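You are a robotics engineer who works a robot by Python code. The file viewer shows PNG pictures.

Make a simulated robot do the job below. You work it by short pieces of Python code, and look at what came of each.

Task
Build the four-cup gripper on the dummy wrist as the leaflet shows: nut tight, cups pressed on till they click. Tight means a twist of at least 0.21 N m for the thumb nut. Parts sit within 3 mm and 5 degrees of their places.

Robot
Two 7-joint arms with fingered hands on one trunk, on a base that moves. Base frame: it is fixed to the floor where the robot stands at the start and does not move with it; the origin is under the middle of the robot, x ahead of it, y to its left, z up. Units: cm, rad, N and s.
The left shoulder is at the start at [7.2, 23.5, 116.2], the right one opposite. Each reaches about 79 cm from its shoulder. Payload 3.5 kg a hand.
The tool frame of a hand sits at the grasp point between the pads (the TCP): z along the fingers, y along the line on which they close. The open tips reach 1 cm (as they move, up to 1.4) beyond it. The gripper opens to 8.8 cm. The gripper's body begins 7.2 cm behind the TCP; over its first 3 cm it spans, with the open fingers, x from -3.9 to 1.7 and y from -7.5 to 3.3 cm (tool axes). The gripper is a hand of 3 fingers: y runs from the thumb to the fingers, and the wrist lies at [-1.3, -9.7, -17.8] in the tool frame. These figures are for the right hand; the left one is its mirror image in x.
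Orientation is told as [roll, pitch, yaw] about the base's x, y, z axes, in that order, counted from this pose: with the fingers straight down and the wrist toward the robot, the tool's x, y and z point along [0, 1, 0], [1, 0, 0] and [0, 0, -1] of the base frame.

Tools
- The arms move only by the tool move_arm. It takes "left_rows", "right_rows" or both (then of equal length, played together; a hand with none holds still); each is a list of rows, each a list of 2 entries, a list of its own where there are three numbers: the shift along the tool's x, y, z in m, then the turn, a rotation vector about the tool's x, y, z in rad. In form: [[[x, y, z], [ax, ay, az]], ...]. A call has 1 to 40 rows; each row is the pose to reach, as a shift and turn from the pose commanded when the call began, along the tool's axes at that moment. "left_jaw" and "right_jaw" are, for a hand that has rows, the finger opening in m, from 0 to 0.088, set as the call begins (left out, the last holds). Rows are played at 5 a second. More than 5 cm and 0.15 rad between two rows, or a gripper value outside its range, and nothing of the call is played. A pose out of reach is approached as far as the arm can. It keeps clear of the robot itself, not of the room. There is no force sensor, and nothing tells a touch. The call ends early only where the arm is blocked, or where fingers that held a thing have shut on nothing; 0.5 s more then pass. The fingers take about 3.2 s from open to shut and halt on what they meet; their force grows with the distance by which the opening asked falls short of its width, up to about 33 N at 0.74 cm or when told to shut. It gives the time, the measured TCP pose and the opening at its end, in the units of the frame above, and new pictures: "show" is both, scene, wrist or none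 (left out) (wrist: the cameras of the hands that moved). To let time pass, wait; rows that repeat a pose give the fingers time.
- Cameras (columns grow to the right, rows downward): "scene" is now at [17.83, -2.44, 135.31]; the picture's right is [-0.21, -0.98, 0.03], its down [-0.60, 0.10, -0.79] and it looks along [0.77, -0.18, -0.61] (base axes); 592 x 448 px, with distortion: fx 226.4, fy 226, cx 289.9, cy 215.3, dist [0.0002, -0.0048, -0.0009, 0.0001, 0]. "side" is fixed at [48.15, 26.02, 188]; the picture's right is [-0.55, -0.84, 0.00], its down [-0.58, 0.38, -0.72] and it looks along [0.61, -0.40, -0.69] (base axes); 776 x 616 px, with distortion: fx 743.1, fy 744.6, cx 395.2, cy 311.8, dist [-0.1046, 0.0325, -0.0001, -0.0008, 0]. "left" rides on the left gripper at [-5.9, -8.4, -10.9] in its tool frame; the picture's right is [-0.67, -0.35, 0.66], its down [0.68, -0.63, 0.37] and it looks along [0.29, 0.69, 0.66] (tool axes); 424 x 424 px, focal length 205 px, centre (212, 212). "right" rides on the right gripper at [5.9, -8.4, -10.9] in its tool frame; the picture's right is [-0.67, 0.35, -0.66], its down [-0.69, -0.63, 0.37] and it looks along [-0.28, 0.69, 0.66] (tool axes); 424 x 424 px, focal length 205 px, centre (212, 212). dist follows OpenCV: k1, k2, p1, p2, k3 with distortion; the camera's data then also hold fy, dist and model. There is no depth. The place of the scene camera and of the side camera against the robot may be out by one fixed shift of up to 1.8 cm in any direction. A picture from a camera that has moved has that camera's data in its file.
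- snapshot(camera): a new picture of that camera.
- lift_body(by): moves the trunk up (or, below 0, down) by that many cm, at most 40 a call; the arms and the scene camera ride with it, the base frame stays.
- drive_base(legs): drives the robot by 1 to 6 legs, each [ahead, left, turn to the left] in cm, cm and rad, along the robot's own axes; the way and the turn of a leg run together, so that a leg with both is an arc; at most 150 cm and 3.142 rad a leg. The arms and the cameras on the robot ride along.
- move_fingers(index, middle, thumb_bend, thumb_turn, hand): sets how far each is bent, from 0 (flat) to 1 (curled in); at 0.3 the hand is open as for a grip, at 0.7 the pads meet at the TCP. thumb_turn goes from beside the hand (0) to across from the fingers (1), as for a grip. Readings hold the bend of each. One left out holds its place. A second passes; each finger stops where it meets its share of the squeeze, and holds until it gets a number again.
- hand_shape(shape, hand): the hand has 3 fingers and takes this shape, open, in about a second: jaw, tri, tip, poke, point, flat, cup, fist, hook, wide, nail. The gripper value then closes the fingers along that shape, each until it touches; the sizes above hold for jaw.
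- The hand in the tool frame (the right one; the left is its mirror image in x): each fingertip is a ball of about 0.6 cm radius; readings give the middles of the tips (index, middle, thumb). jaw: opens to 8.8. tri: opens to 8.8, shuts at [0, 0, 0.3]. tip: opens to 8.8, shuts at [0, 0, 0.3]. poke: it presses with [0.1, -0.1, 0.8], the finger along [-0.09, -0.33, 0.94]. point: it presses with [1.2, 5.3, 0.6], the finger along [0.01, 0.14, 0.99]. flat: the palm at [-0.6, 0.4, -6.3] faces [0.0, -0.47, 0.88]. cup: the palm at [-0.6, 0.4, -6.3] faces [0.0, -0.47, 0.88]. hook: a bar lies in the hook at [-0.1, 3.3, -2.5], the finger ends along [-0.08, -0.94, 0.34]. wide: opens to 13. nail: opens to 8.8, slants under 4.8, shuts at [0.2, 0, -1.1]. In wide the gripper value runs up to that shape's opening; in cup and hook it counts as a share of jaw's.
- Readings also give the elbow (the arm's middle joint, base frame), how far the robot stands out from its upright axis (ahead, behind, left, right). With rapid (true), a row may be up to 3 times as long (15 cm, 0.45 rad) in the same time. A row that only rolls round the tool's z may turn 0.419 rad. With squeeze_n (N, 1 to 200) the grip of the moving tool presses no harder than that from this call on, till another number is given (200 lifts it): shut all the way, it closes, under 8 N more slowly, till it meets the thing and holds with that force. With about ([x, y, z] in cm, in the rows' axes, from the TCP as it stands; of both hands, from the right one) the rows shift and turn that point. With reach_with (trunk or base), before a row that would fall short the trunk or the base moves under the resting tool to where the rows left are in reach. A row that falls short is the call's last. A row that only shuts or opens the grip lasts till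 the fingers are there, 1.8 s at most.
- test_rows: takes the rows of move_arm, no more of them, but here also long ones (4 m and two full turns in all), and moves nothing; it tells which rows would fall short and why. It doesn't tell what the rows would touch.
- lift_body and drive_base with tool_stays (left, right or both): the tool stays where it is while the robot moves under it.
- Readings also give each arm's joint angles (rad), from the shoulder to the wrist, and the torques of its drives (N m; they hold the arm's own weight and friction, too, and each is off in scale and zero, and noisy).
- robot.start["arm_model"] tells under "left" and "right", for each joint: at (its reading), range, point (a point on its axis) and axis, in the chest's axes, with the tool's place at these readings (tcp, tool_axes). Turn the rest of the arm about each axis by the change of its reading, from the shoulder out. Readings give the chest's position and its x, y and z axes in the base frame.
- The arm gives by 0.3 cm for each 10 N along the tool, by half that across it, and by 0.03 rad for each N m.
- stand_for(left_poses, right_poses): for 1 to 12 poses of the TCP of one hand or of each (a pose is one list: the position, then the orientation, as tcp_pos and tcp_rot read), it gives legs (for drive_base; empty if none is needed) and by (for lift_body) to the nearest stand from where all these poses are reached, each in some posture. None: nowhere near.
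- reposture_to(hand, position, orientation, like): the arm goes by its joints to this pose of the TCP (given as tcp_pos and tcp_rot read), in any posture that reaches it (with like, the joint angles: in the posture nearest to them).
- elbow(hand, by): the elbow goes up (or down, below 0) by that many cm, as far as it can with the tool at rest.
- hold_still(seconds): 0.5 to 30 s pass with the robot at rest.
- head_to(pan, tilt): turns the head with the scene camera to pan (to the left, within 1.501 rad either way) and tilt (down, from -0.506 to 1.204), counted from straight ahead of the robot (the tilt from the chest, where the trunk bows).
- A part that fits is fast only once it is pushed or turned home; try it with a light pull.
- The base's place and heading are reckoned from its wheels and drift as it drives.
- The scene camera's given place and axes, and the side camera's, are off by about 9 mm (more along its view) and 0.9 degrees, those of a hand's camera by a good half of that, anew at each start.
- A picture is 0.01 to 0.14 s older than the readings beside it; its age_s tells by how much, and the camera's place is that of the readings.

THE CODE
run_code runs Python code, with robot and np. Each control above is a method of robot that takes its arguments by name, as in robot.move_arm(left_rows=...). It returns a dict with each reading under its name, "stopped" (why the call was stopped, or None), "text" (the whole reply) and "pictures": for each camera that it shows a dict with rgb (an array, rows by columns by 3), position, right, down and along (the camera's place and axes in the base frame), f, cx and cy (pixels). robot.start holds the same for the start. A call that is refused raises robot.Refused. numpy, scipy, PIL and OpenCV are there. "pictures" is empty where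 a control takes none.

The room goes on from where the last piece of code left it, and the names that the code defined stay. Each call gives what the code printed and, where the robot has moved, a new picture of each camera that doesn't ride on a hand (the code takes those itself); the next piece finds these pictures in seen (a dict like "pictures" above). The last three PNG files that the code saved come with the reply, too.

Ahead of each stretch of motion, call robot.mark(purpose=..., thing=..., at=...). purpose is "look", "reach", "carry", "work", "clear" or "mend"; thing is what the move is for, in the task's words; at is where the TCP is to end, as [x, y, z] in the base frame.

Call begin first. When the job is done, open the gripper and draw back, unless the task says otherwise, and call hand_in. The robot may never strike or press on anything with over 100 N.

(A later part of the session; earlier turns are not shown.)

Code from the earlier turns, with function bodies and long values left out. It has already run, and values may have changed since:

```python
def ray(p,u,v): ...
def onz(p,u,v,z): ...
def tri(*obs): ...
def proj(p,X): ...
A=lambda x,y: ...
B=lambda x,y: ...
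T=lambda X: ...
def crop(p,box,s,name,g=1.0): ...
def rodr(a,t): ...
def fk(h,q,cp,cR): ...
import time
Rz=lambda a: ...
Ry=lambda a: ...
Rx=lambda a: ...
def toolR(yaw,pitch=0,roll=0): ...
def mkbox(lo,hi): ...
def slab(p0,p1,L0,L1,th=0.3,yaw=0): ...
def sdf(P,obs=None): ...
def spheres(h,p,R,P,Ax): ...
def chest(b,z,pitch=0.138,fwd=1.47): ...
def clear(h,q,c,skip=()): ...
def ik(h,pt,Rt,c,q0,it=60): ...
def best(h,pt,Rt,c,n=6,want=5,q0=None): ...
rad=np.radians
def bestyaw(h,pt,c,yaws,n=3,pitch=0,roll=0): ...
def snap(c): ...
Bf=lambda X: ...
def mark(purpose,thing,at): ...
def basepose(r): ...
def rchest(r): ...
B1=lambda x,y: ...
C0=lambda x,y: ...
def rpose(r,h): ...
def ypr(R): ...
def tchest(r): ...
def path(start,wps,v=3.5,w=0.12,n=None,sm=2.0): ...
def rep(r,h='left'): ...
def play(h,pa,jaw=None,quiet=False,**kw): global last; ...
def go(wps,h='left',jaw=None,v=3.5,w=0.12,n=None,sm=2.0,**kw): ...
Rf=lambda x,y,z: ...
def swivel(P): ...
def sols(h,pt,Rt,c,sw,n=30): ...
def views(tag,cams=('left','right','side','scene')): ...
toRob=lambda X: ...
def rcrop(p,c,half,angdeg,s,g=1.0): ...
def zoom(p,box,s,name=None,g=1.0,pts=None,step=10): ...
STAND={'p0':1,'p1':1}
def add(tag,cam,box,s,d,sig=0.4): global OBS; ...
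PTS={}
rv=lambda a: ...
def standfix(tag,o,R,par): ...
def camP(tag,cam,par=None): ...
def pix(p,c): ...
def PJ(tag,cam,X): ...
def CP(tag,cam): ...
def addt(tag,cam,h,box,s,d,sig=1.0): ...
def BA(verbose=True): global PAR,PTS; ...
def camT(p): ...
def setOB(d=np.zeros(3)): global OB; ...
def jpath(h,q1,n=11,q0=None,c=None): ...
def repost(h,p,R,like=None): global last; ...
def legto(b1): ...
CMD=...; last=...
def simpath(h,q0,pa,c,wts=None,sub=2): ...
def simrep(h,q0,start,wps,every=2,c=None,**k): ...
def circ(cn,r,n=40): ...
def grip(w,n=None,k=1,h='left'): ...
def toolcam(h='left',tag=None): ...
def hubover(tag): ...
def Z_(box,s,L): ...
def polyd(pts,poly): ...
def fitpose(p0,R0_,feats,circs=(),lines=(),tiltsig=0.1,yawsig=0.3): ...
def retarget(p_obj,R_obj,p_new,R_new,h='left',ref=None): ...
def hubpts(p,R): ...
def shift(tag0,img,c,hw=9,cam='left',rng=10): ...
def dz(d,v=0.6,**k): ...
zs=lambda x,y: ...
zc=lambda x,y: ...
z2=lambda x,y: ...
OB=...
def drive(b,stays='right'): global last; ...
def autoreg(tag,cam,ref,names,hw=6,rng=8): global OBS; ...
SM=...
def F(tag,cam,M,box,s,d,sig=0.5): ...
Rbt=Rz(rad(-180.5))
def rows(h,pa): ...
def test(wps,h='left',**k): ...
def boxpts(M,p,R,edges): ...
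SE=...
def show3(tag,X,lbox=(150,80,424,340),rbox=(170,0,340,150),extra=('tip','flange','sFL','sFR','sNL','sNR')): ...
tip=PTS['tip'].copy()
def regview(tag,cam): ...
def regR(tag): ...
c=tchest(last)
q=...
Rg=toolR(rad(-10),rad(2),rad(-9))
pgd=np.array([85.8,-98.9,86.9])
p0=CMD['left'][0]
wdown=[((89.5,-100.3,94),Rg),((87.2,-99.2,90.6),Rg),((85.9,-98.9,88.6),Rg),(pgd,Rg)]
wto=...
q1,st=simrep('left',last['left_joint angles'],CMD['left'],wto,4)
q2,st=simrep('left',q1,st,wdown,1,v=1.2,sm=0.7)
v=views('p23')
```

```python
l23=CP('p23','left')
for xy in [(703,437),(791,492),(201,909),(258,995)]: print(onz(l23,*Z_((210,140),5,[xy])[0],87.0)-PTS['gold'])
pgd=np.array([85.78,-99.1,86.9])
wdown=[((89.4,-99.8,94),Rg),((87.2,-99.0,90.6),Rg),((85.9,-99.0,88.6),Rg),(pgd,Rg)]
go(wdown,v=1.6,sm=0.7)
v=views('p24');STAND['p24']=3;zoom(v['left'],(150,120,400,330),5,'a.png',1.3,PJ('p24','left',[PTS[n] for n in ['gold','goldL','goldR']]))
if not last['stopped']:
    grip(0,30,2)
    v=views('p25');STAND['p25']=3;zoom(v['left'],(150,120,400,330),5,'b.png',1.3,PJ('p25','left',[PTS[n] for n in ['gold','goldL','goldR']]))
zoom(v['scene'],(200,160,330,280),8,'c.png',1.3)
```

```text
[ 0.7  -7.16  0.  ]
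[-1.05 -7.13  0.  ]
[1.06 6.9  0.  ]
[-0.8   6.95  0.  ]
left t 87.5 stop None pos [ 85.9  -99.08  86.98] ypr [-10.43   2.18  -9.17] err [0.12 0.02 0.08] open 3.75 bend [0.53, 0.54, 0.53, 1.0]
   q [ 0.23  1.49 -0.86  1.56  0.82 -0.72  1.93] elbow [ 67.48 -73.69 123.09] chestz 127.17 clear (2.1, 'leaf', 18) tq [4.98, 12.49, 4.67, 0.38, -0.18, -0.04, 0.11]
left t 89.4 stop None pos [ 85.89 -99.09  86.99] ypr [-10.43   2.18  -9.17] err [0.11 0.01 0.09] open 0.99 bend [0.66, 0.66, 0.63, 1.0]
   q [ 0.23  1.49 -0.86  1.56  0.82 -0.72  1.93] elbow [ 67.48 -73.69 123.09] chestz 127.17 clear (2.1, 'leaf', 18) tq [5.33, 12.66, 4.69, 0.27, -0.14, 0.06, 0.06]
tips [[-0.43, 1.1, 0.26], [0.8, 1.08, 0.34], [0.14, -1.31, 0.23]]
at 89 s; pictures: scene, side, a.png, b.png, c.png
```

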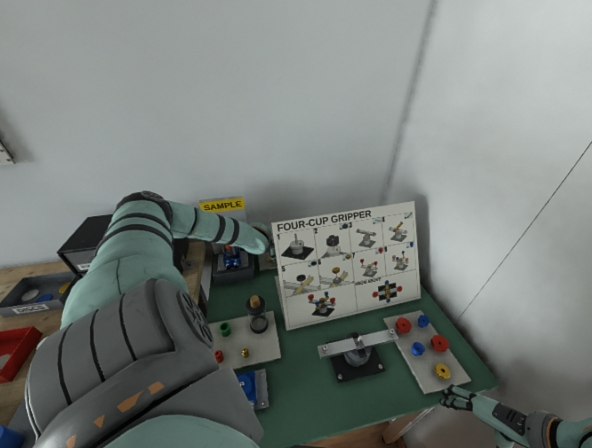

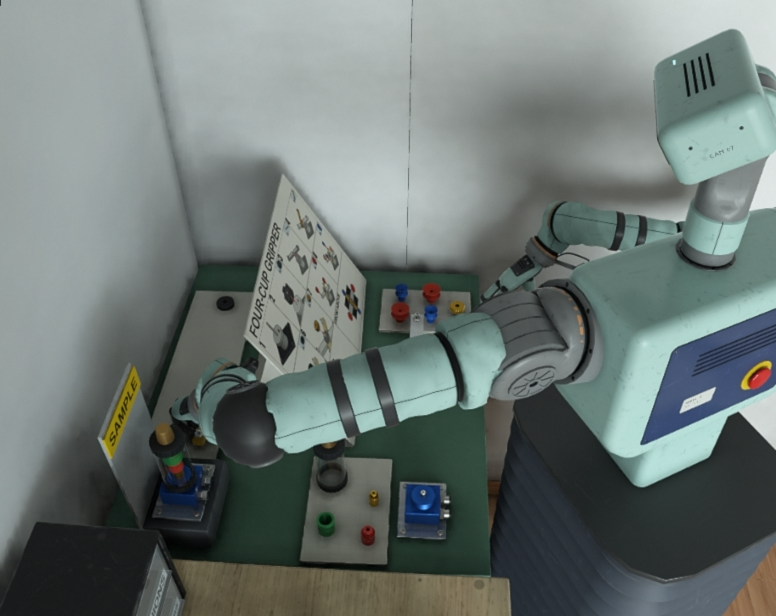

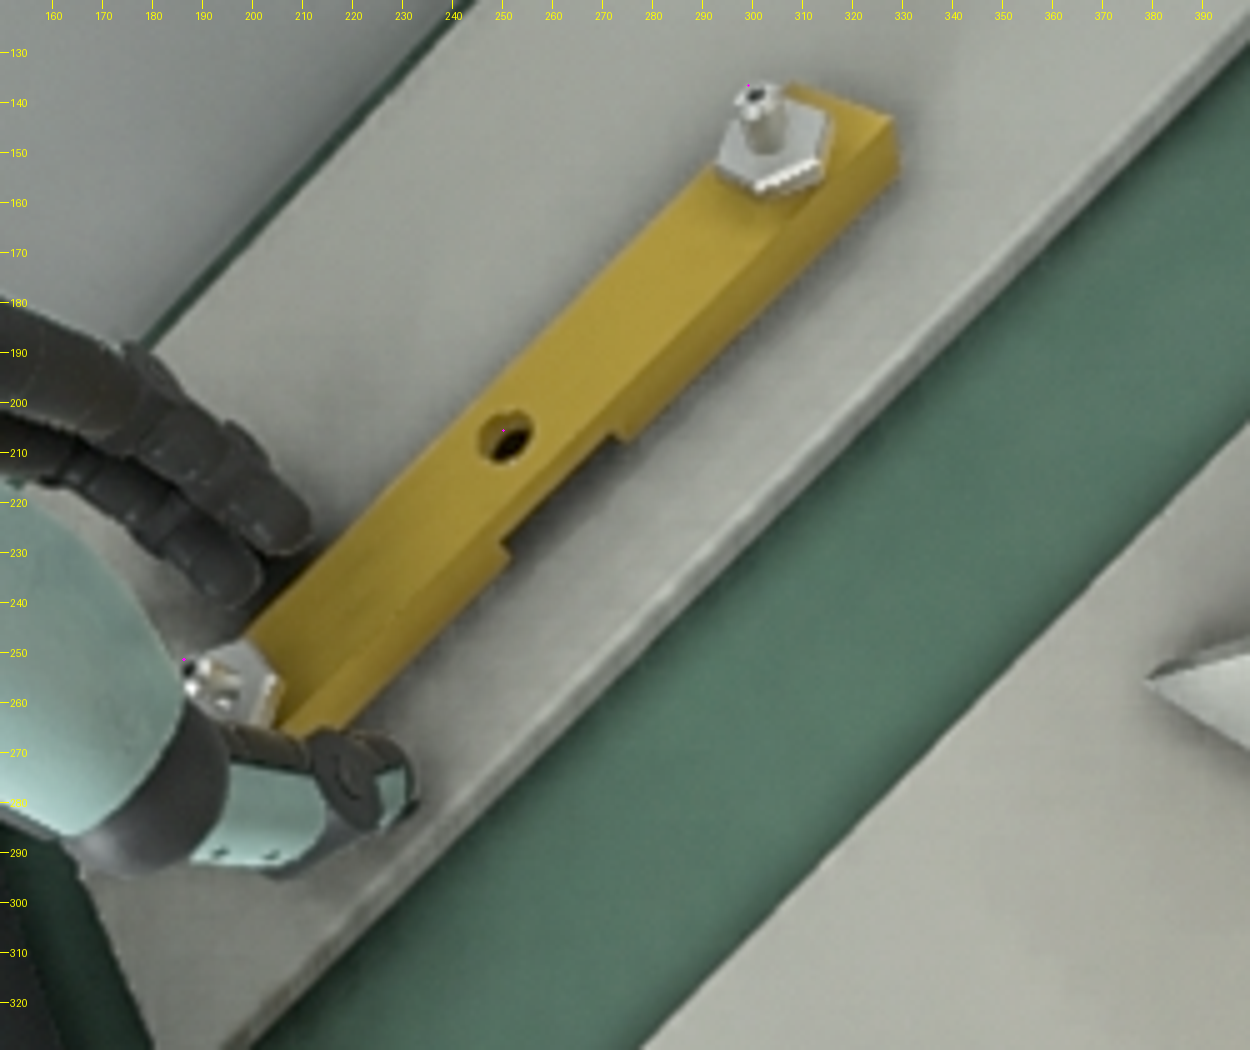

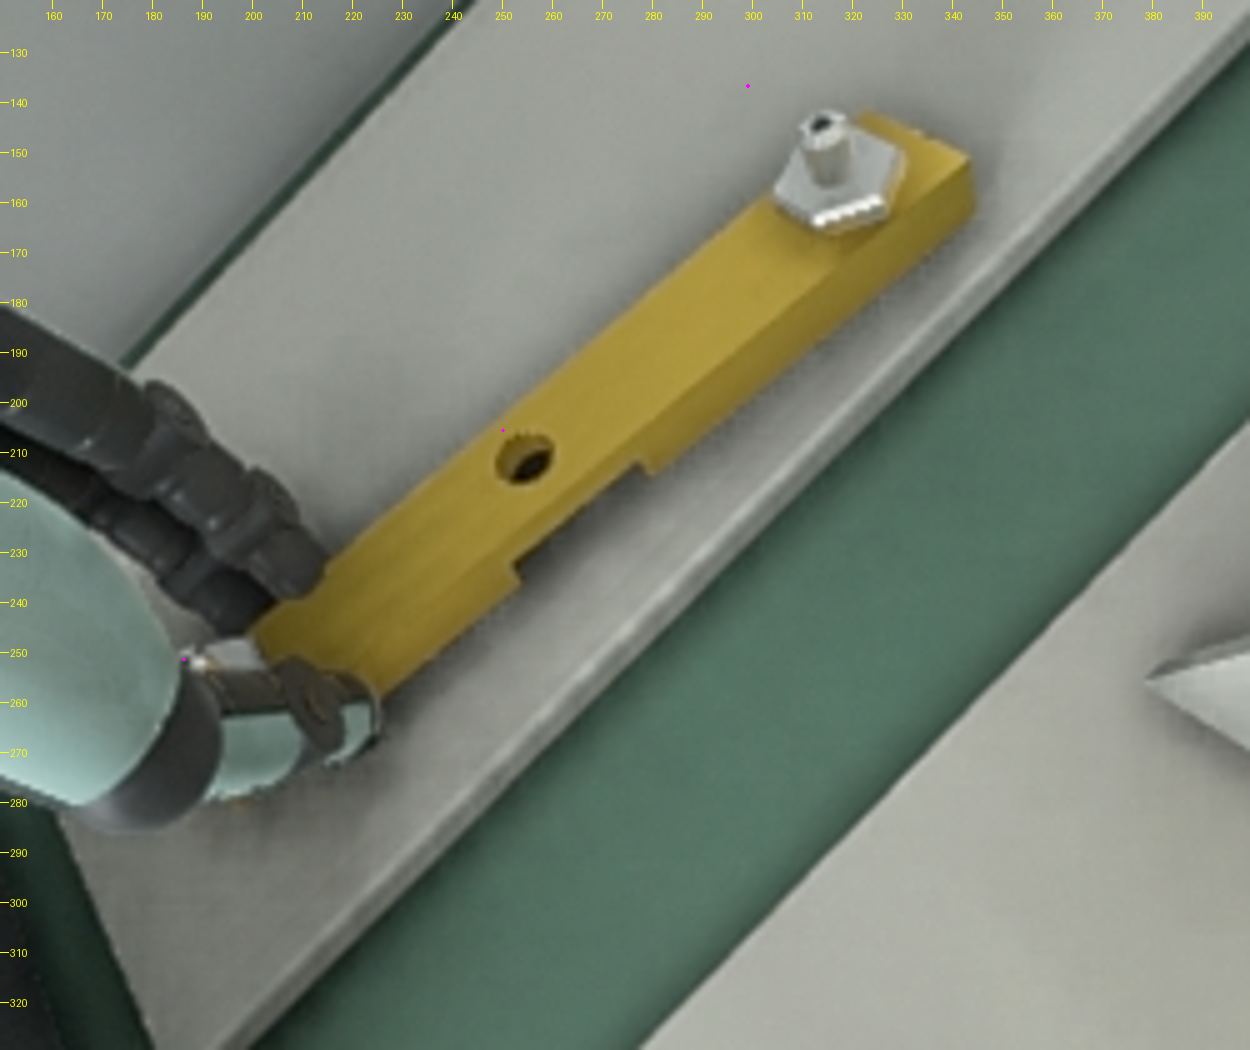

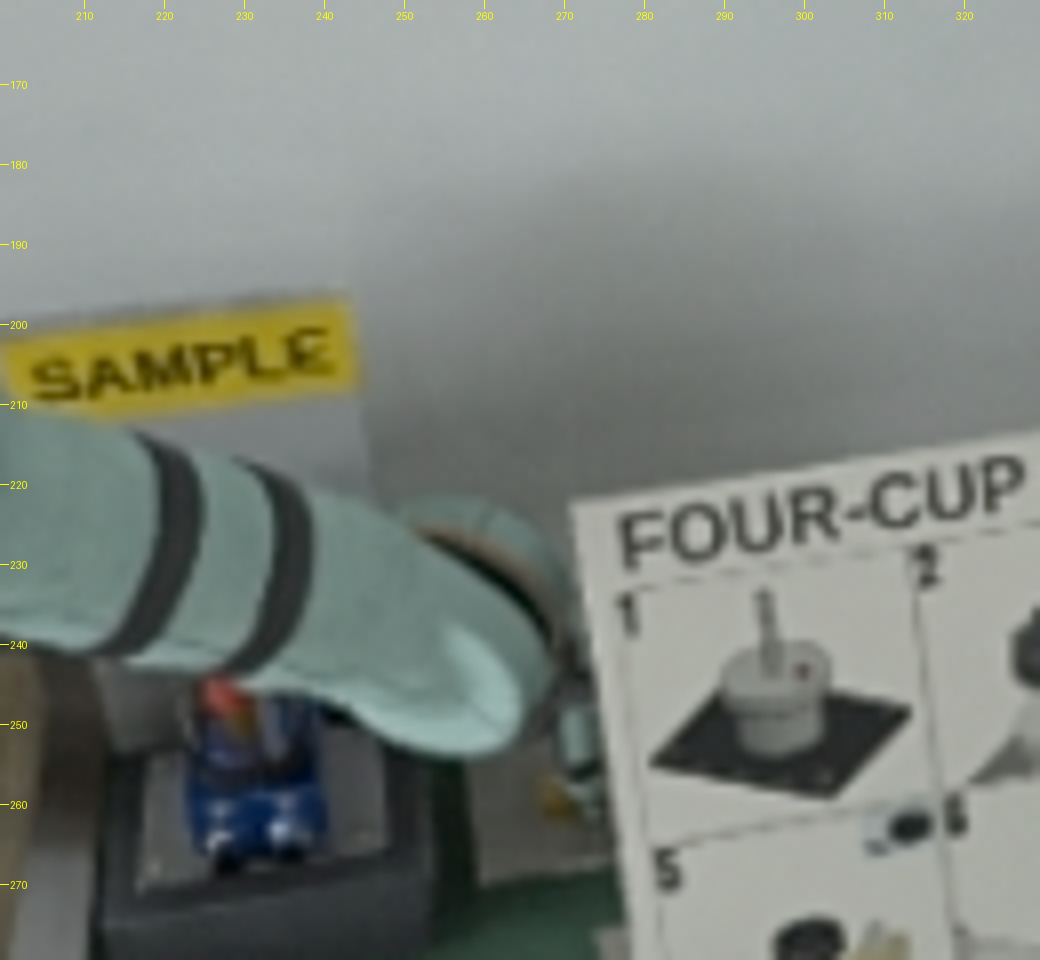

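```python
GM=dict(hole=(0,0,0),nipR=(0,-5.69,1.6),nipL=(0,5.69,1.6),e1=(0.9,-7.0,0),e2=(-0.9,-7.0,0),e3=(0.9,7,0),e4=(-0.9,7,0),b1=(0.9,-7,-1.12),b2=(-0.9,-7,-1.12),b3=(0.9,7,-1.12),b4=(-0.9,7,-1.12),u2=(-0.9,-1.25,-0.56),u4=(-0.9,1.25,-0.56),w2=(-0.9,-1.25,-1.12),w4=(-0.9,1.25,-1.12),u1=(0.9,-1.25,-0.56),u3=(0.9,1.25,-0.56),w1=(0.9,-1.25,-1.12),w3=(0.9,1.25,-1.12))
GE=[('e1','e3',15),('e2','e4',15),('b1','w1',6),('b2','w2',6),('b3','w3',6),('b4','w4',6),('u1','u3',3),('u2','u4',3),('hole','hole',1),('nipL','nipR',2)]
fitpose(PTS['gold'],np.eye(3),[F('p24','left',GM,(150,120),5,dict(hole=(505,437),nipR=(756,95),nipL=(188,668),e1=(793,81),e2=(893,118),b2=(899,172),u2=(616,428),w2=(627,444),u4=(500,543),w4=(511,560)))])
fitpose(PTS['gold'],np.eye(3),[F('p25','left',GM,(150,120),5,dict(hole=(525,459),nipR=(822,123),e1=(865,109),e2=(971,155),b2=(974,208),u2=(640,461),w2=(651,477),u4=(511,566),w4=(522,584)))])
mark('carry','gold bar',(54.4,-113.4,93))
go([((85.9,-99.0,88.6),Rg),((87.2,-99.0,90.6),Rg),((89.4,-99.8,94),Rg),((89.5,-100.2,97),Rg)],v=1.8,sm=0.7)
s_,m=shift('p25',snap('left'),(316,152),12,rng=30);print(s_,m)
if m>0.6 and not last['stopped']: go([((89.3,-101,104),Rg),((87,-102,117),toolR(rad(-18),rad(2),rad(-12)))])
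v=views('p26',('left',));STAND['p26']=3;zoom(v['left'],(150,120,400,330),5,'b.png',1.3);print(last['left_fingertips'])
```

```text
fit [  85.63 -103.55   86.95] xyz deg [-0.32 -2.02 -1.17] axis [-3.51  0.64 99.94] sd [0.04 0.02 0.06] [0.55 0.88 0.41] rms 0.59 max 1.3
fit [  85.   -103.48   87.04] xyz deg [-0.33 -1.15 -7.18] axis [-1.92  0.83 99.98] sd [0.05 0.02 0.08] [0.72 1.04 0.47] rms 0.82 max 1.6
left t 91.4 stop None pos [  89.43 -100.11   97.07] ypr [-10.2    2.06  -9.17] err [-0.07  0.09  0.07] open 0.9 bend [0.65, 0.66, 0.63, 1.0]
   q [ 0.36  1.68 -0.85  1.58  1.2  -0.76  1.67] elbow [ 67.39 -73.42 129.3 ] chestz 127.17 clear (2.0, 'sign', 3) tq [5.87, 13.15, 5.62, -0.37, -0.17, 0.13, 0.13]
[-1.25  4.  ] 0.77
left t 93.3 stop None pos [  86.95 -102.12  117.22] ypr [-17.93   2.12 -11.86] err [-0.05 -0.12  0.22] open 0.9 bend [0.65, 0.68, 0.63, 1.0]
   q [ 0.52  2.05 -0.71  1.71  1.86 -0.92  1.27] elbow [ 63.41 -71.37 140.23] chestz 127.17 clear (6.1, 'back', 6) tq [5.82, 11.01, 5.83, -1.82, -0.06, 0.25, 0.1]
[[-0.38, 1.1, 0.25], [0.74, 0.9, 0.29], [-0.16, -1.42, 0.21]]
at 93 s; pictures: scene, side, b.png
```

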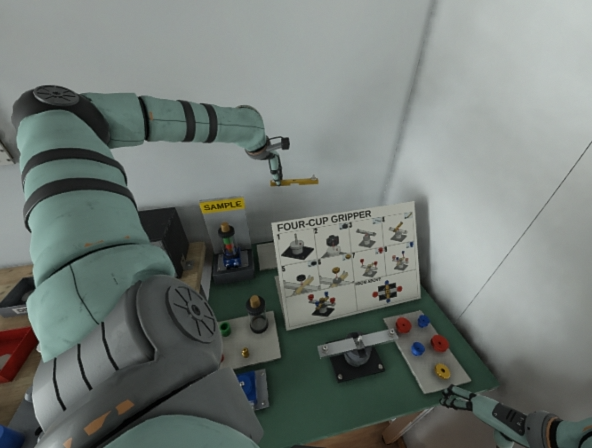

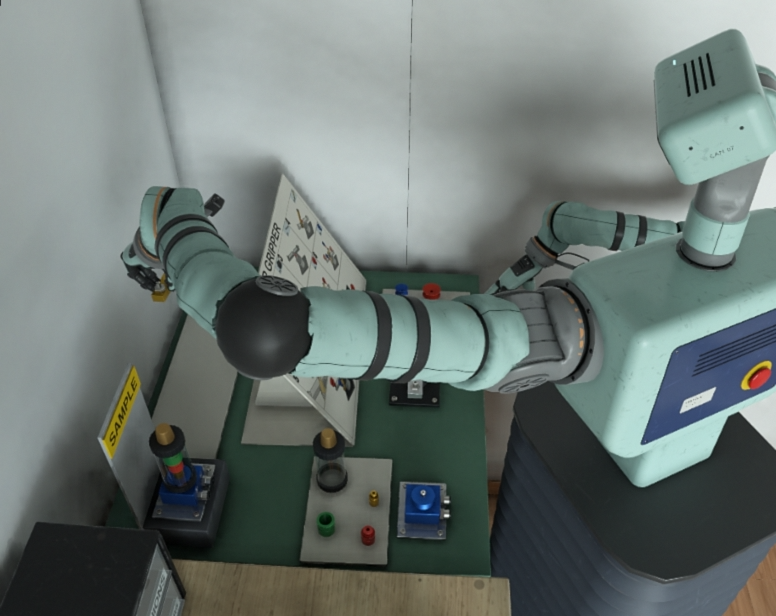

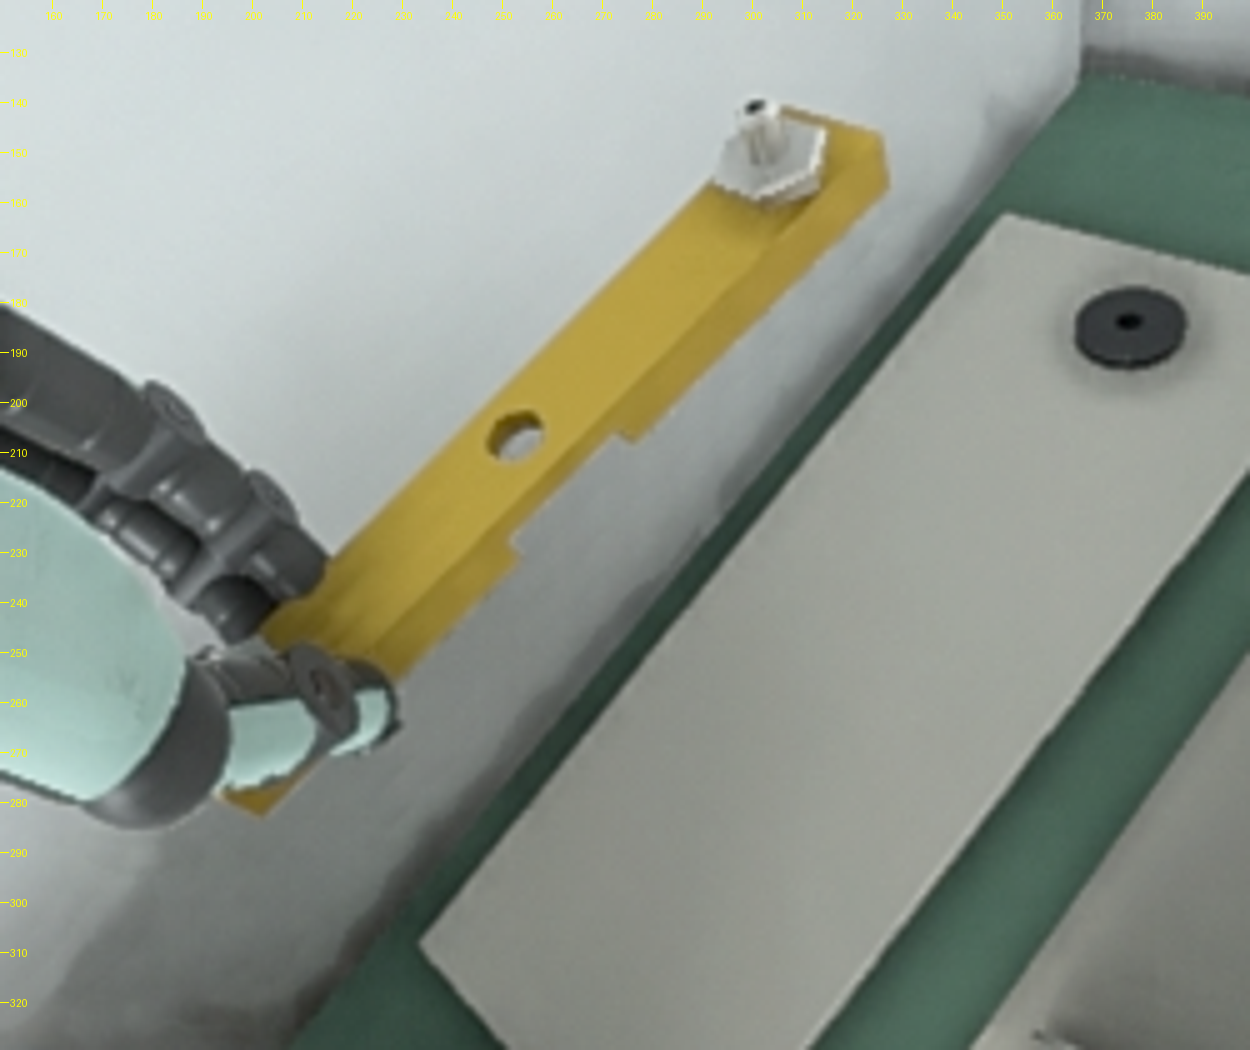

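```python
pb,Rb=fitpose(CMD['left'][0]+[-1,-4,0],Rz(-0.1),[F('p26','left',GM,(150,120),5,dict(hole=(515,436),nipR=(755,107),e1=(783,104),e2=(881,134),b2=(889,186),u2=(621,429),w2=(633,444),u4=(509,541),w4=(520,557),b4=(262,816)))])
Rgt=Rz(rad(-90.5))
tg=retarget(pb,Rb,tip+[0,0,2.1],Rgt,ref=rpose(last,'left'));print(tg[0],ypr(tg[1]))
wps=[((70,-108,117),toolR(rad(-60),rad(1),rad(-13))),((57.5,-113,104),toolR(rad(-95),0,rad(-13))),tg]
simrep('left',last['left_joint angles'],CMD['left'],wps+[(tg[0]-[0,0,4.5],None)],0)
pc,Rc=rpose(last,'left');BT=(np.array([[x,y,-1.1] for x in (-.9,.9) for y in np.linspace(-7,7,11)])@Rb.T+pb-pc)@Rc
cl=min((round(float(d.min()),1),n) for p,R in path(CMD['left'],wps) for n,d in sdf(BT@R.T+p).items());print(cl)
if test(wps) and cl[0]>2.5:
    go(wps,w=0.11)
    v=views('p27');STAND['p27']=3;regR('p27')
    show3('p27',boxpts(GM,tip+[0,0,2.1],Rgt,GE));print(last['left_fingertips'])
```

```text
fit [  86.37 -106.61  116.96] xyz deg [ 0.66  0.19 -6.14] axis [ 0.21 -1.18 99.99] sd [0.03 0.02 0.05] [0.45 1.08 0.3 ] rms 0.57 max 1.5
[  54.41 -113.53   97.68] [-102.32    1.8   -12.47]
min clear (5.9, 'leaf', 14) limit margins [1.67 0.44 1.62 0.34 0.8  1.96 1.77] max step [0.03 0.1  0.04 0.07 0.08 0.06 0.1 ] end [ 0.54  1.32 -0.95  2.03  1.52 -0.72  0.32]
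(4.1, 'leaf')
every row is in reach
left t 96.9 stop None pos [  54.51 -113.52   97.55] ypr [-102.39    1.6   -12.66] err [ 0.1   0.01 -0.13] open 0.88 bend [0.66, 0.67, 0.63, 1.0]
   q [ 0.61  1.42 -0.94  2.12  1.6  -0.74  0.36] elbow [ 68.85 -79.46 124.15] chestz 127.44 clear (8.1, 'leaf', 14) tq [7.24, 8.55, 5.24, 1.84, 0.12, 0.49, 0.15]
lBL [-0.25 -0.25] 0.98; sNL [-0.5  -0.75] 0.93; sNR [-0.75 -0.75] 0.94; sFR [-0.25 -0.25] 0.93; picL [-0.5  -0.25] 0.99; 
reg p27 right 0.7 [ 0.71 -0.25 -0.04  0.36  0.5  -0.43]
[[-0.49, 0.97, 0.28], [1.21, 0.95, 0.31], [0.09, -1.4, 0.14]]
at 97 s; pictures: scene, side, a.png, b.png
```

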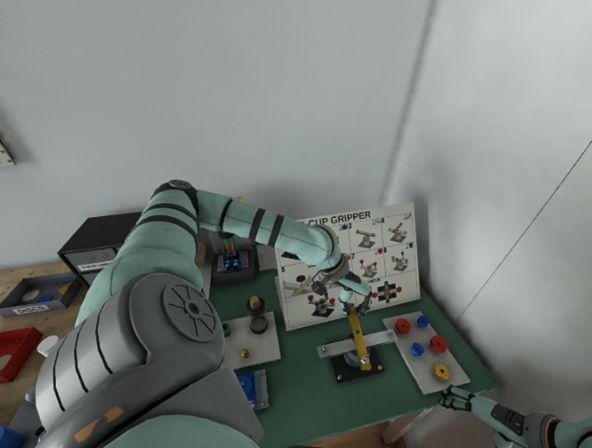

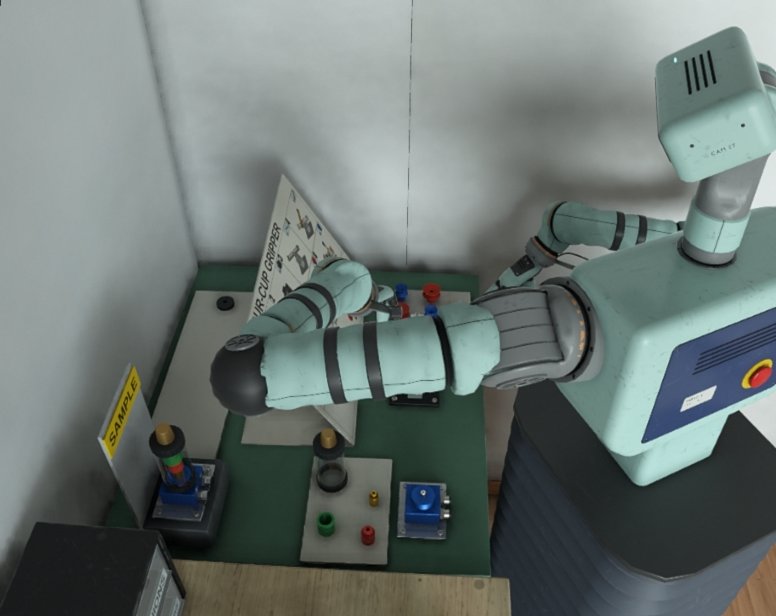

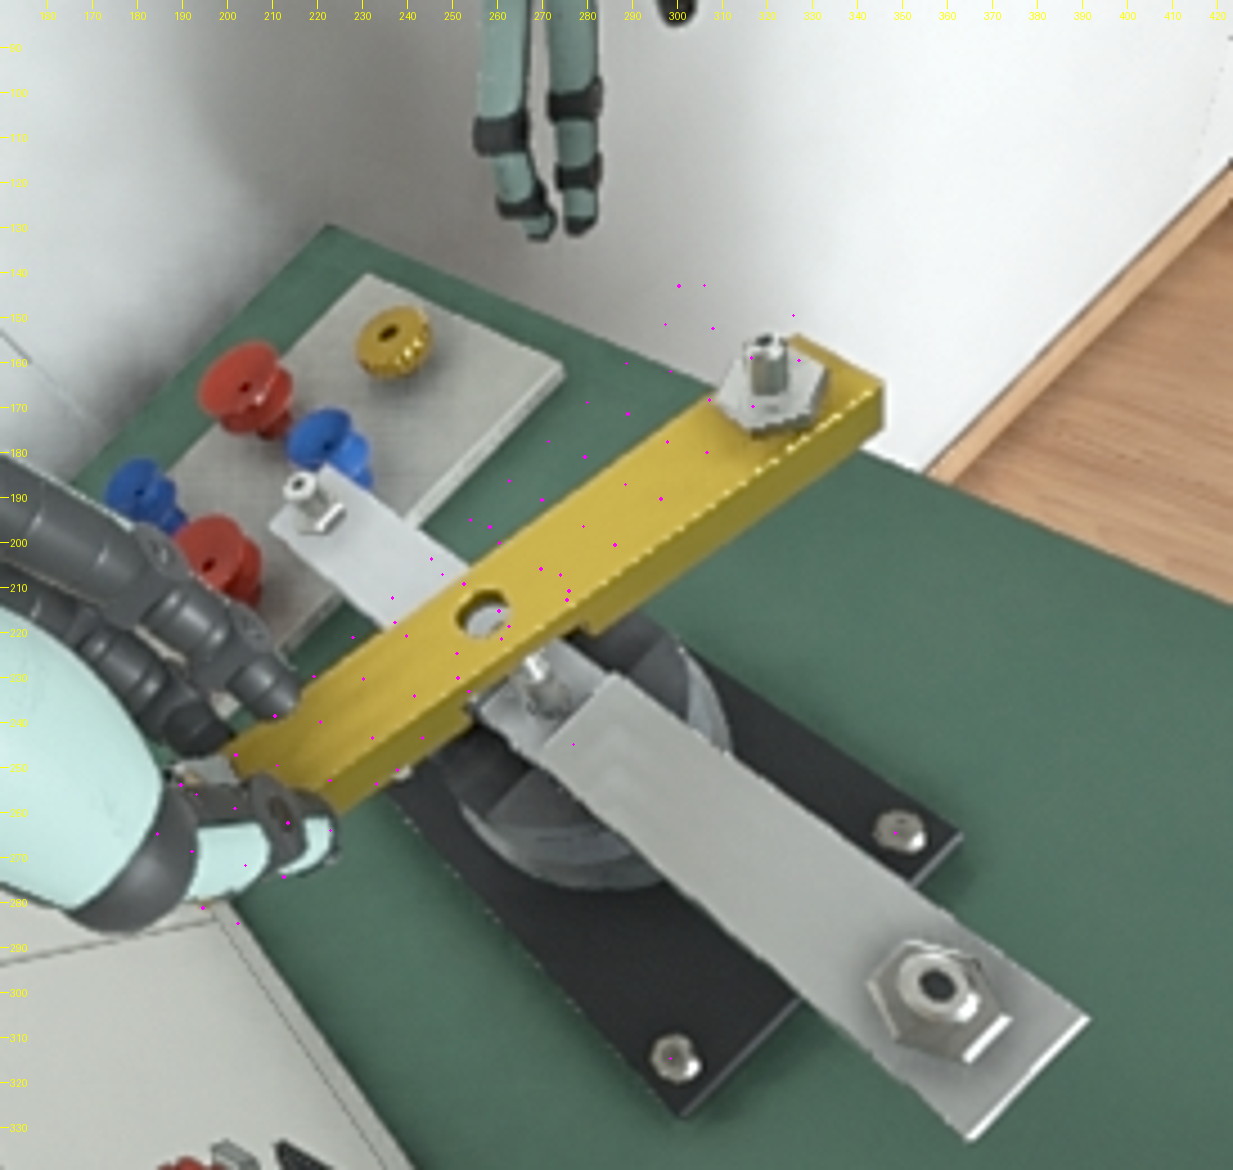

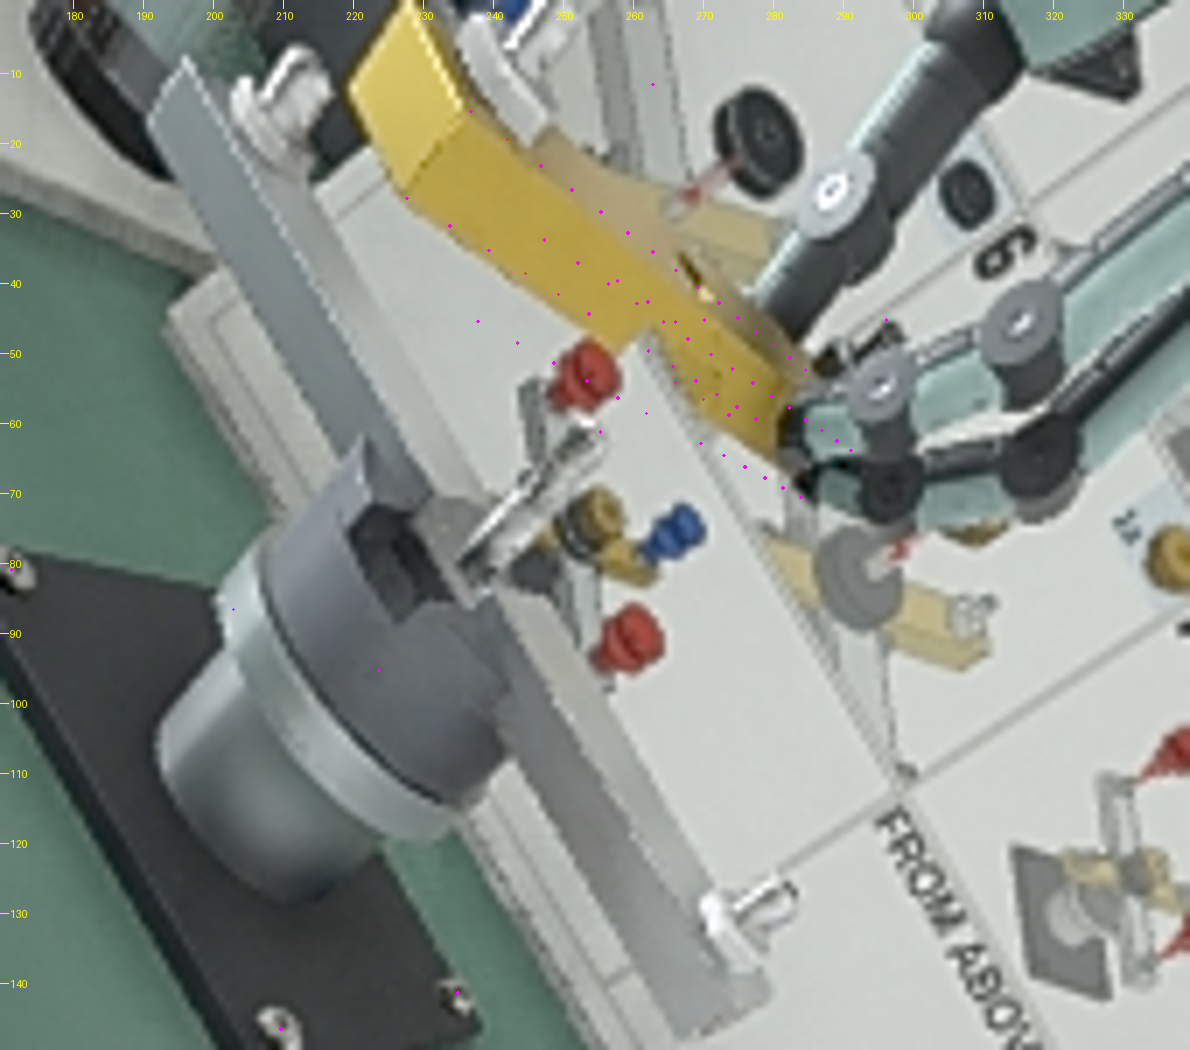

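```python
add('p27','left',(150,80),4.5,dict(sNL=(900,833),sFL=(676,1058),nut=(388,333),redA=(245,386),redB=(209,565),blueA=(328,445),blueB=(139,492),tNR=(368,273)))
add('p27','left',(150,80),4.5,dict(nipP=(937,986),nipM=(300,484)))
add('p27','right',(170,0),7,dict(nipP=(320,62),nipM=(795,884)),0.8)
BA(['tip','flange','nipP','nipM','nut','redA','redB','blueA','blueB'])
tip=PTS['tip'].copy()
fl_=[F('p27','left',GM,(150,80),4.5,dict(hole=(483,613),nipR=(767,341),e1=(797,334),e2=(884,384),b2=(884,426),u2=(586,622),w2=(593,636),u4=(465,704),w4=(474,721))),
 F('p27','right',GM,(170,0),7,dict(b2=(348,88),b1=(405,192),e1=(468,110),hole=(695,277)),0.6)]
ln=[('p27','right',GM['b1'],GM['b3'],Z_((170,0),7,[(500,268),(580,331),(720,433),(765,468)]),0.5)]
pb,Rb=fitpose(tip+[0,0,2.1],Rgt,fl_,lines=ln);fitpose(tip+[0,0,2.1],Rgt,fl_[:1])
d=PTS['nipP']-PTS['nipM'];print(np.degrees(np.arctan2(d[1],d[0])),(PTS['nipP']+PTS['nipM'])/2)
```

```text
rms 0.2733735395947581 big [(('p0', 'side', 'backC'), array([1.74, 0.14])), (('p1', 'right', 'lTR'), array([-1.12,  0.44])), (('p13', 'left', 'n2'), array([1.41, 0.09])), (('p2', 'right', 'tip'), array([1.31, 0.61])), (('p1', 'left', 'tool'), array([-2.51, -1.39]))]
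('m', 'side') [-0.9  -0.54  0.31] [-0.13  0.85  0.28]
('m', 'scene') [-0.36  0.69  0.47] [-0.23  0.63 -0.16]
('m', 'left') [ 0.41 -0.15 -1.21] [-0.2   0.01 -0.02]
('m', 'right') [ 0.55 -0.15 -0.29] [-0.11 -0.11  0.12]
('st', 1) [-0.04 -0.25 -0.  ] [-0.27]
('st', 2) [ 0.01  0.07 -0.  ] [-0.07]
blueA [  47.13 -128.42   88.33] [0.07 0.07 0.1 ]
blueB [  53.05 -134.52   88.27] [0.08 0.11 0.14]
flange [  49.82 -113.4    89.88] [0.06 0.05 0.08]
nipM [  49.8  -121.52   94.39] [0.07 0.09 0.1 ]
nipP [  49.82 -105.26   94.4 ] [0.06 0.06 0.12]
nut [  41.92 -131.39   87.49] [0.08 0.09 0.11]
redA [  47.07 -134.4    88.35] [0.08 0.1  0.13]
redB [  53.13 -128.48   88.34] [0.07 0.07 0.11]
tip [  49.81 -113.4    95.33] [0.06 0.05 0.09]
fit [  50.12 -112.69   97.48] xyz deg [   1.21   -1.51 -100.84] axis [-1.58  2.98 99.94] sd [0.01 0.02 0.02] [0.78 0.24 0.2 ] rms 1.08 max 2.5
fit [  50.05 -112.8    97.28] xyz deg [   1.11   -1.74 -100.86] axis [-1.33  3.34 99.94] sd [0.02 0.06 0.09] [1.05 0.78 0.47] rms 0.75 max 1.5
89.93279354723884 [  49.81 -113.39   94.4 ]
at 97 s; pictures: none, as the robot has not moved
```

```python
Rgt=Rz(rad(-90.1))
tg=retarget(pb,Rb,tip+[0,0,0.8],Rgt);print(tg[0],ypr(tg[1]))
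go([tg],v=0.6,w=0.05)
v=views('p28');STAND['p28']=3;regR('p28');print(shift('p27',v['left'],(320,164),10),last['left_fingertips'])
show3('p28',boxpts(GM,tip+[0,0,0.8],Rgt,GE),extra=('tip','sFL','sNL','nipP','nipM','nut'))
```

```text
[  54.19 -113.43   96.23] [-91.65   3.28 -13.72]
left t 98.5 stop None pos [  54.22 -113.37   96.1 ] ypr [-91.73   3.27 -13.69] err [ 0.03  0.06 -0.13] open 0.83 bend [0.66, 0.68, 0.63, 1.0]
   q [ 0.56  1.4  -0.94  2.15  1.35 -0.76  0.73] elbow [ 68.86 -78.99 123.25] chestz 127.44 clear (8.4, 'leaf', 14) tq [7.59, 7.39, 5.18, 1.85, 0.05, 0.38, 0.1]
lBL [-0.25 -0.25] 0.98; sNL [-0.5  -0.75] 0.94; sNR [-0.75 -0.75] 0.87; sFR [-0.25 -0.25] 0.93; picL [-0.25 -0.25] 0.99; 
reg p28 right 0.2 [ 0.15 -0.24 -0.08  0.31  0.13 -0.18]
(array([-6.75, -4.  ]), 0.58) [[-0.49, 0.97, 0.28], [1.1, 0.9, 0.18], [-0.11, -1.35, 0.2]]
at 98 s; pictures: scene, side, a.png, b.png
```

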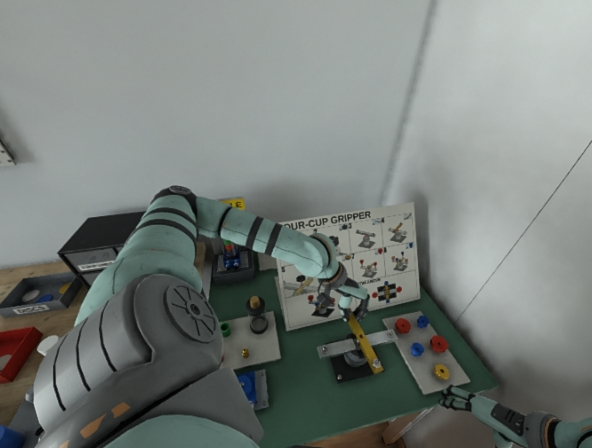

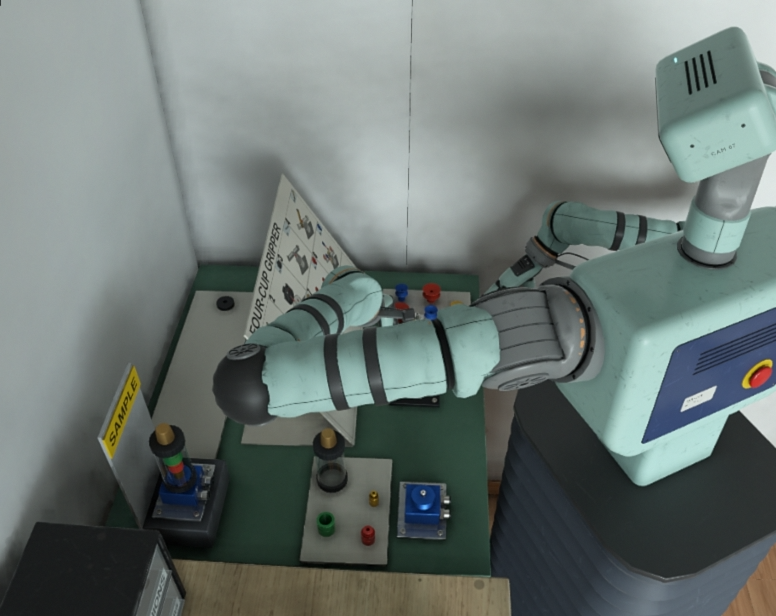

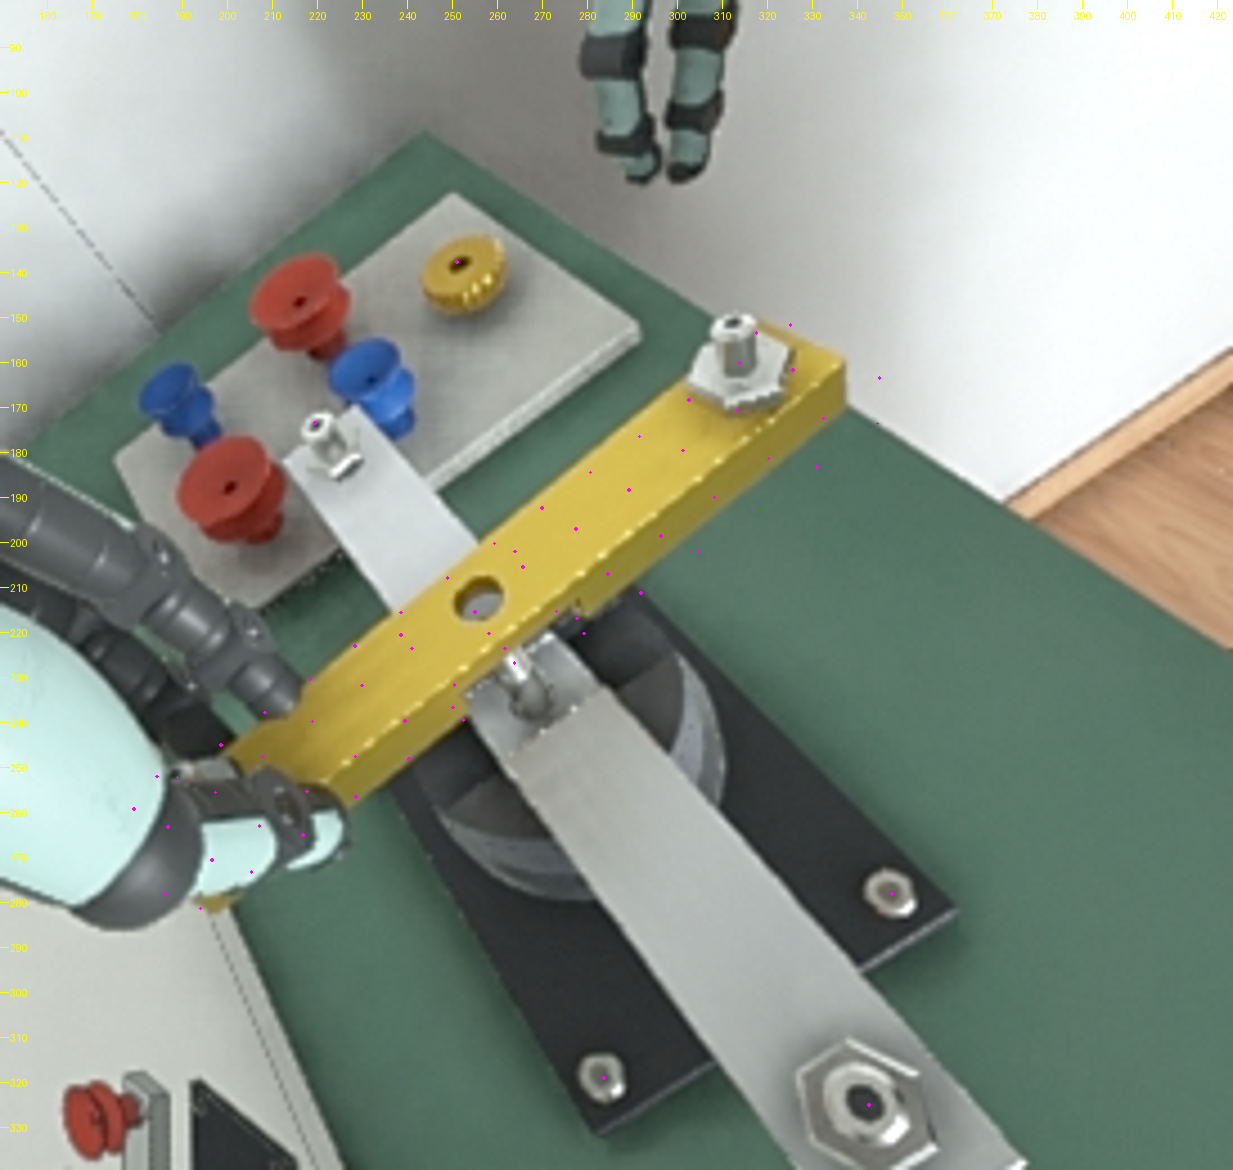

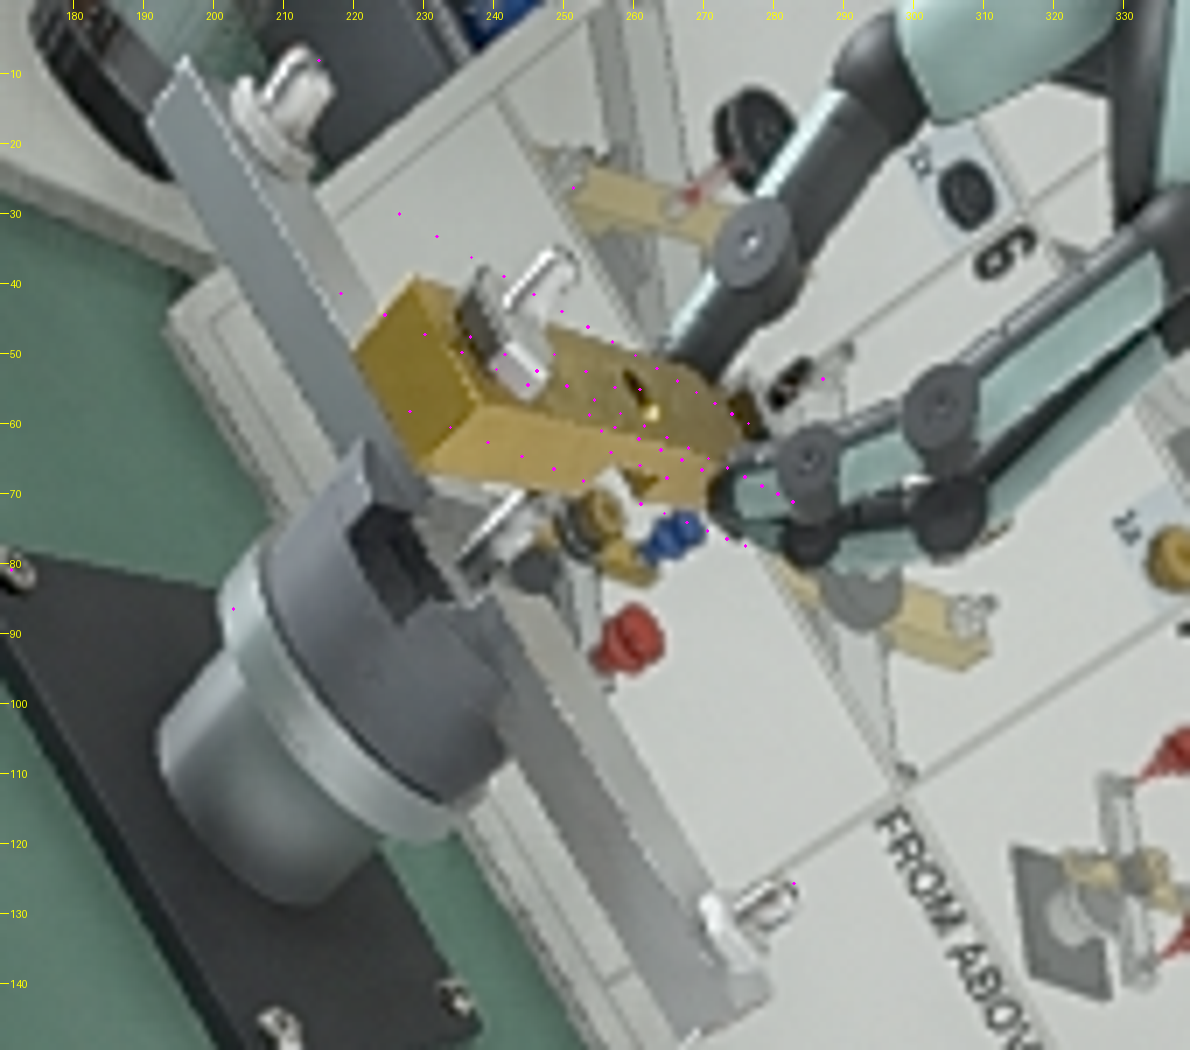

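```python
for i in range(3):
    time.sleep(0.3);im=snap('left');print(shift('p28',im,(313,160),10),shift('p28',im,(255,212),8))
add('p28','left',(150,80),4.5,dict(sNL=(889,893),sFL=(602,1078),nut=(459,263),redA=(300,301),redB=(230,487),blueA=(372,380),nipP=(863,1103),nipM=(317,424)));regview('p28','left')
fl_=[F('p28','left',GM,(150,80),4.5,dict(hole=(478,598),nipR=(733,323),e1=(760,318),e2=(845,362),b2=(847,405),u2=(578,602),w2=(586,618),u4=(464,695),w4=(472,711))),
 F('p28','right',GM,(170,0),7,dict(b2=(353,357),e2=(417,274),b1=(417,470),e1=(481,402),hole=(642,394),nipR=(568,257)),0.6)]
ln=[('p28','right',GM['b1'],GM['b3'],Z_((170,0),7,[(500,482),(560,491),(690,508)]),0.5)]
pb,Rb=fitpose(tip+[0,0,0.8],Rgt,fl_,lines=ln);fitpose(tip+[0,0,0.8],Rgt,fl_[:1]);print(tip)
```

```text
(array([0., 0.]), 1.0) (array([0., 0.]), 1.0)
(array([0., 0.]), 1.0) (array([0., 0.]), 1.0)
(array([0., 0.]), 1.0) (array([0., 0.]), 1.0)
reg p28 left 1.0 [ 0.1  -0.16 -1.45 -0.07 -1.   -1.11]
fit [  49.65 -113.55   96.13] xyz deg [  2.27   1.63 -85.05] axis [-3.7  -3.18 99.88] sd [0.01 0.02 0.02] [0.73 0.25 0.19] rms 1.15 max 3.2
fit [  49.61 -113.69   95.89] xyz deg [  1.19   0.49 -85.58] axis [-2.01 -1.01 99.97] sd [0.02 0.06 0.11] [1.09 0.78 0.49] rms 0.61 max 1.4
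[  49.81 -113.4    95.33]
at 98 s; pictures: none, as the robot has not moved
```

```python
dz([0.15,0.14,-0.12],0.15)
im=snap('left');s_,m=shift('p28',im,(313,160),10,rng=15);print(s_,m,shift('p28',im,(255,212),8))
if np.linalg.norm(s_)<2.0 and m>0.7:
    dz(-1.0,0.4);print(shift('p28',snap('left'),(313,160),10,rng=15))
v=views('p29');STAND['p29']=3;regR('p29');print(last['left_fingertips'])
show3('p29',boxpts(GM,pb+CMD['left'][0]-tg[0],Rb,GE),extra=('tip','sFL','sNL','nipP','nipM','nut'))
```

```text
left t 99.6 stop None pos [  54.37 -113.36   96.13] ypr [-91.73   3.27 -13.69] err [ 0.03 -0.07  0.02] open 0.83 bend [0.66, 0.68, 0.63, 1.0]
   q [ 0.55  1.4  -0.94  2.15  1.35 -0.75  0.72] elbow [ 68.49 -78.67 123.16] chestz 127.44 clear (8.3, 'leaf', 3) tq [7.58, 7.47, 5.11, 1.79, 0.14, 0.34, 0.06]
[0. 0.] 0.98 (array([0., 0.]), 0.97)
left t 100.8 stop None pos [  54.44 -113.34   95.14] ypr [-91.73   3.27 -13.69] err [ 0.1  -0.05  0.03] open 0.86 bend [0.66, 0.67, 0.63, 1.0]
   q [ 0.54  1.38 -0.94  2.13  1.33 -0.74  0.71] elbow [ 68.44 -78.79 122.22] chestz 127.44 clear (7.8, 'leaf', 3) tq [6.83, 7.66, 5.24, 2.02, 0.01, 0.44, 0.13]
(array([ 1.75, -2.  ]), 0.96)
lBL [-0.25 -0.25] 0.98; sNL [-0.5  -0.75] 0.94; sNR [-0.75 -0.75] 0.91; sFR [-0.25 -0.25] 0.92; picL [-0.25 -0.25] 0.99; 
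reg p29 right 0.5 [ 0.26 -0.21 -0.12  0.37  0.07 -0.28]
[[-0.49, 0.97, 0.28], [0.76, 1.02, 0.37], [-0.11, -1.35, 0.2]]
at 101 s; pictures: scene, side, a.png, b.png
```

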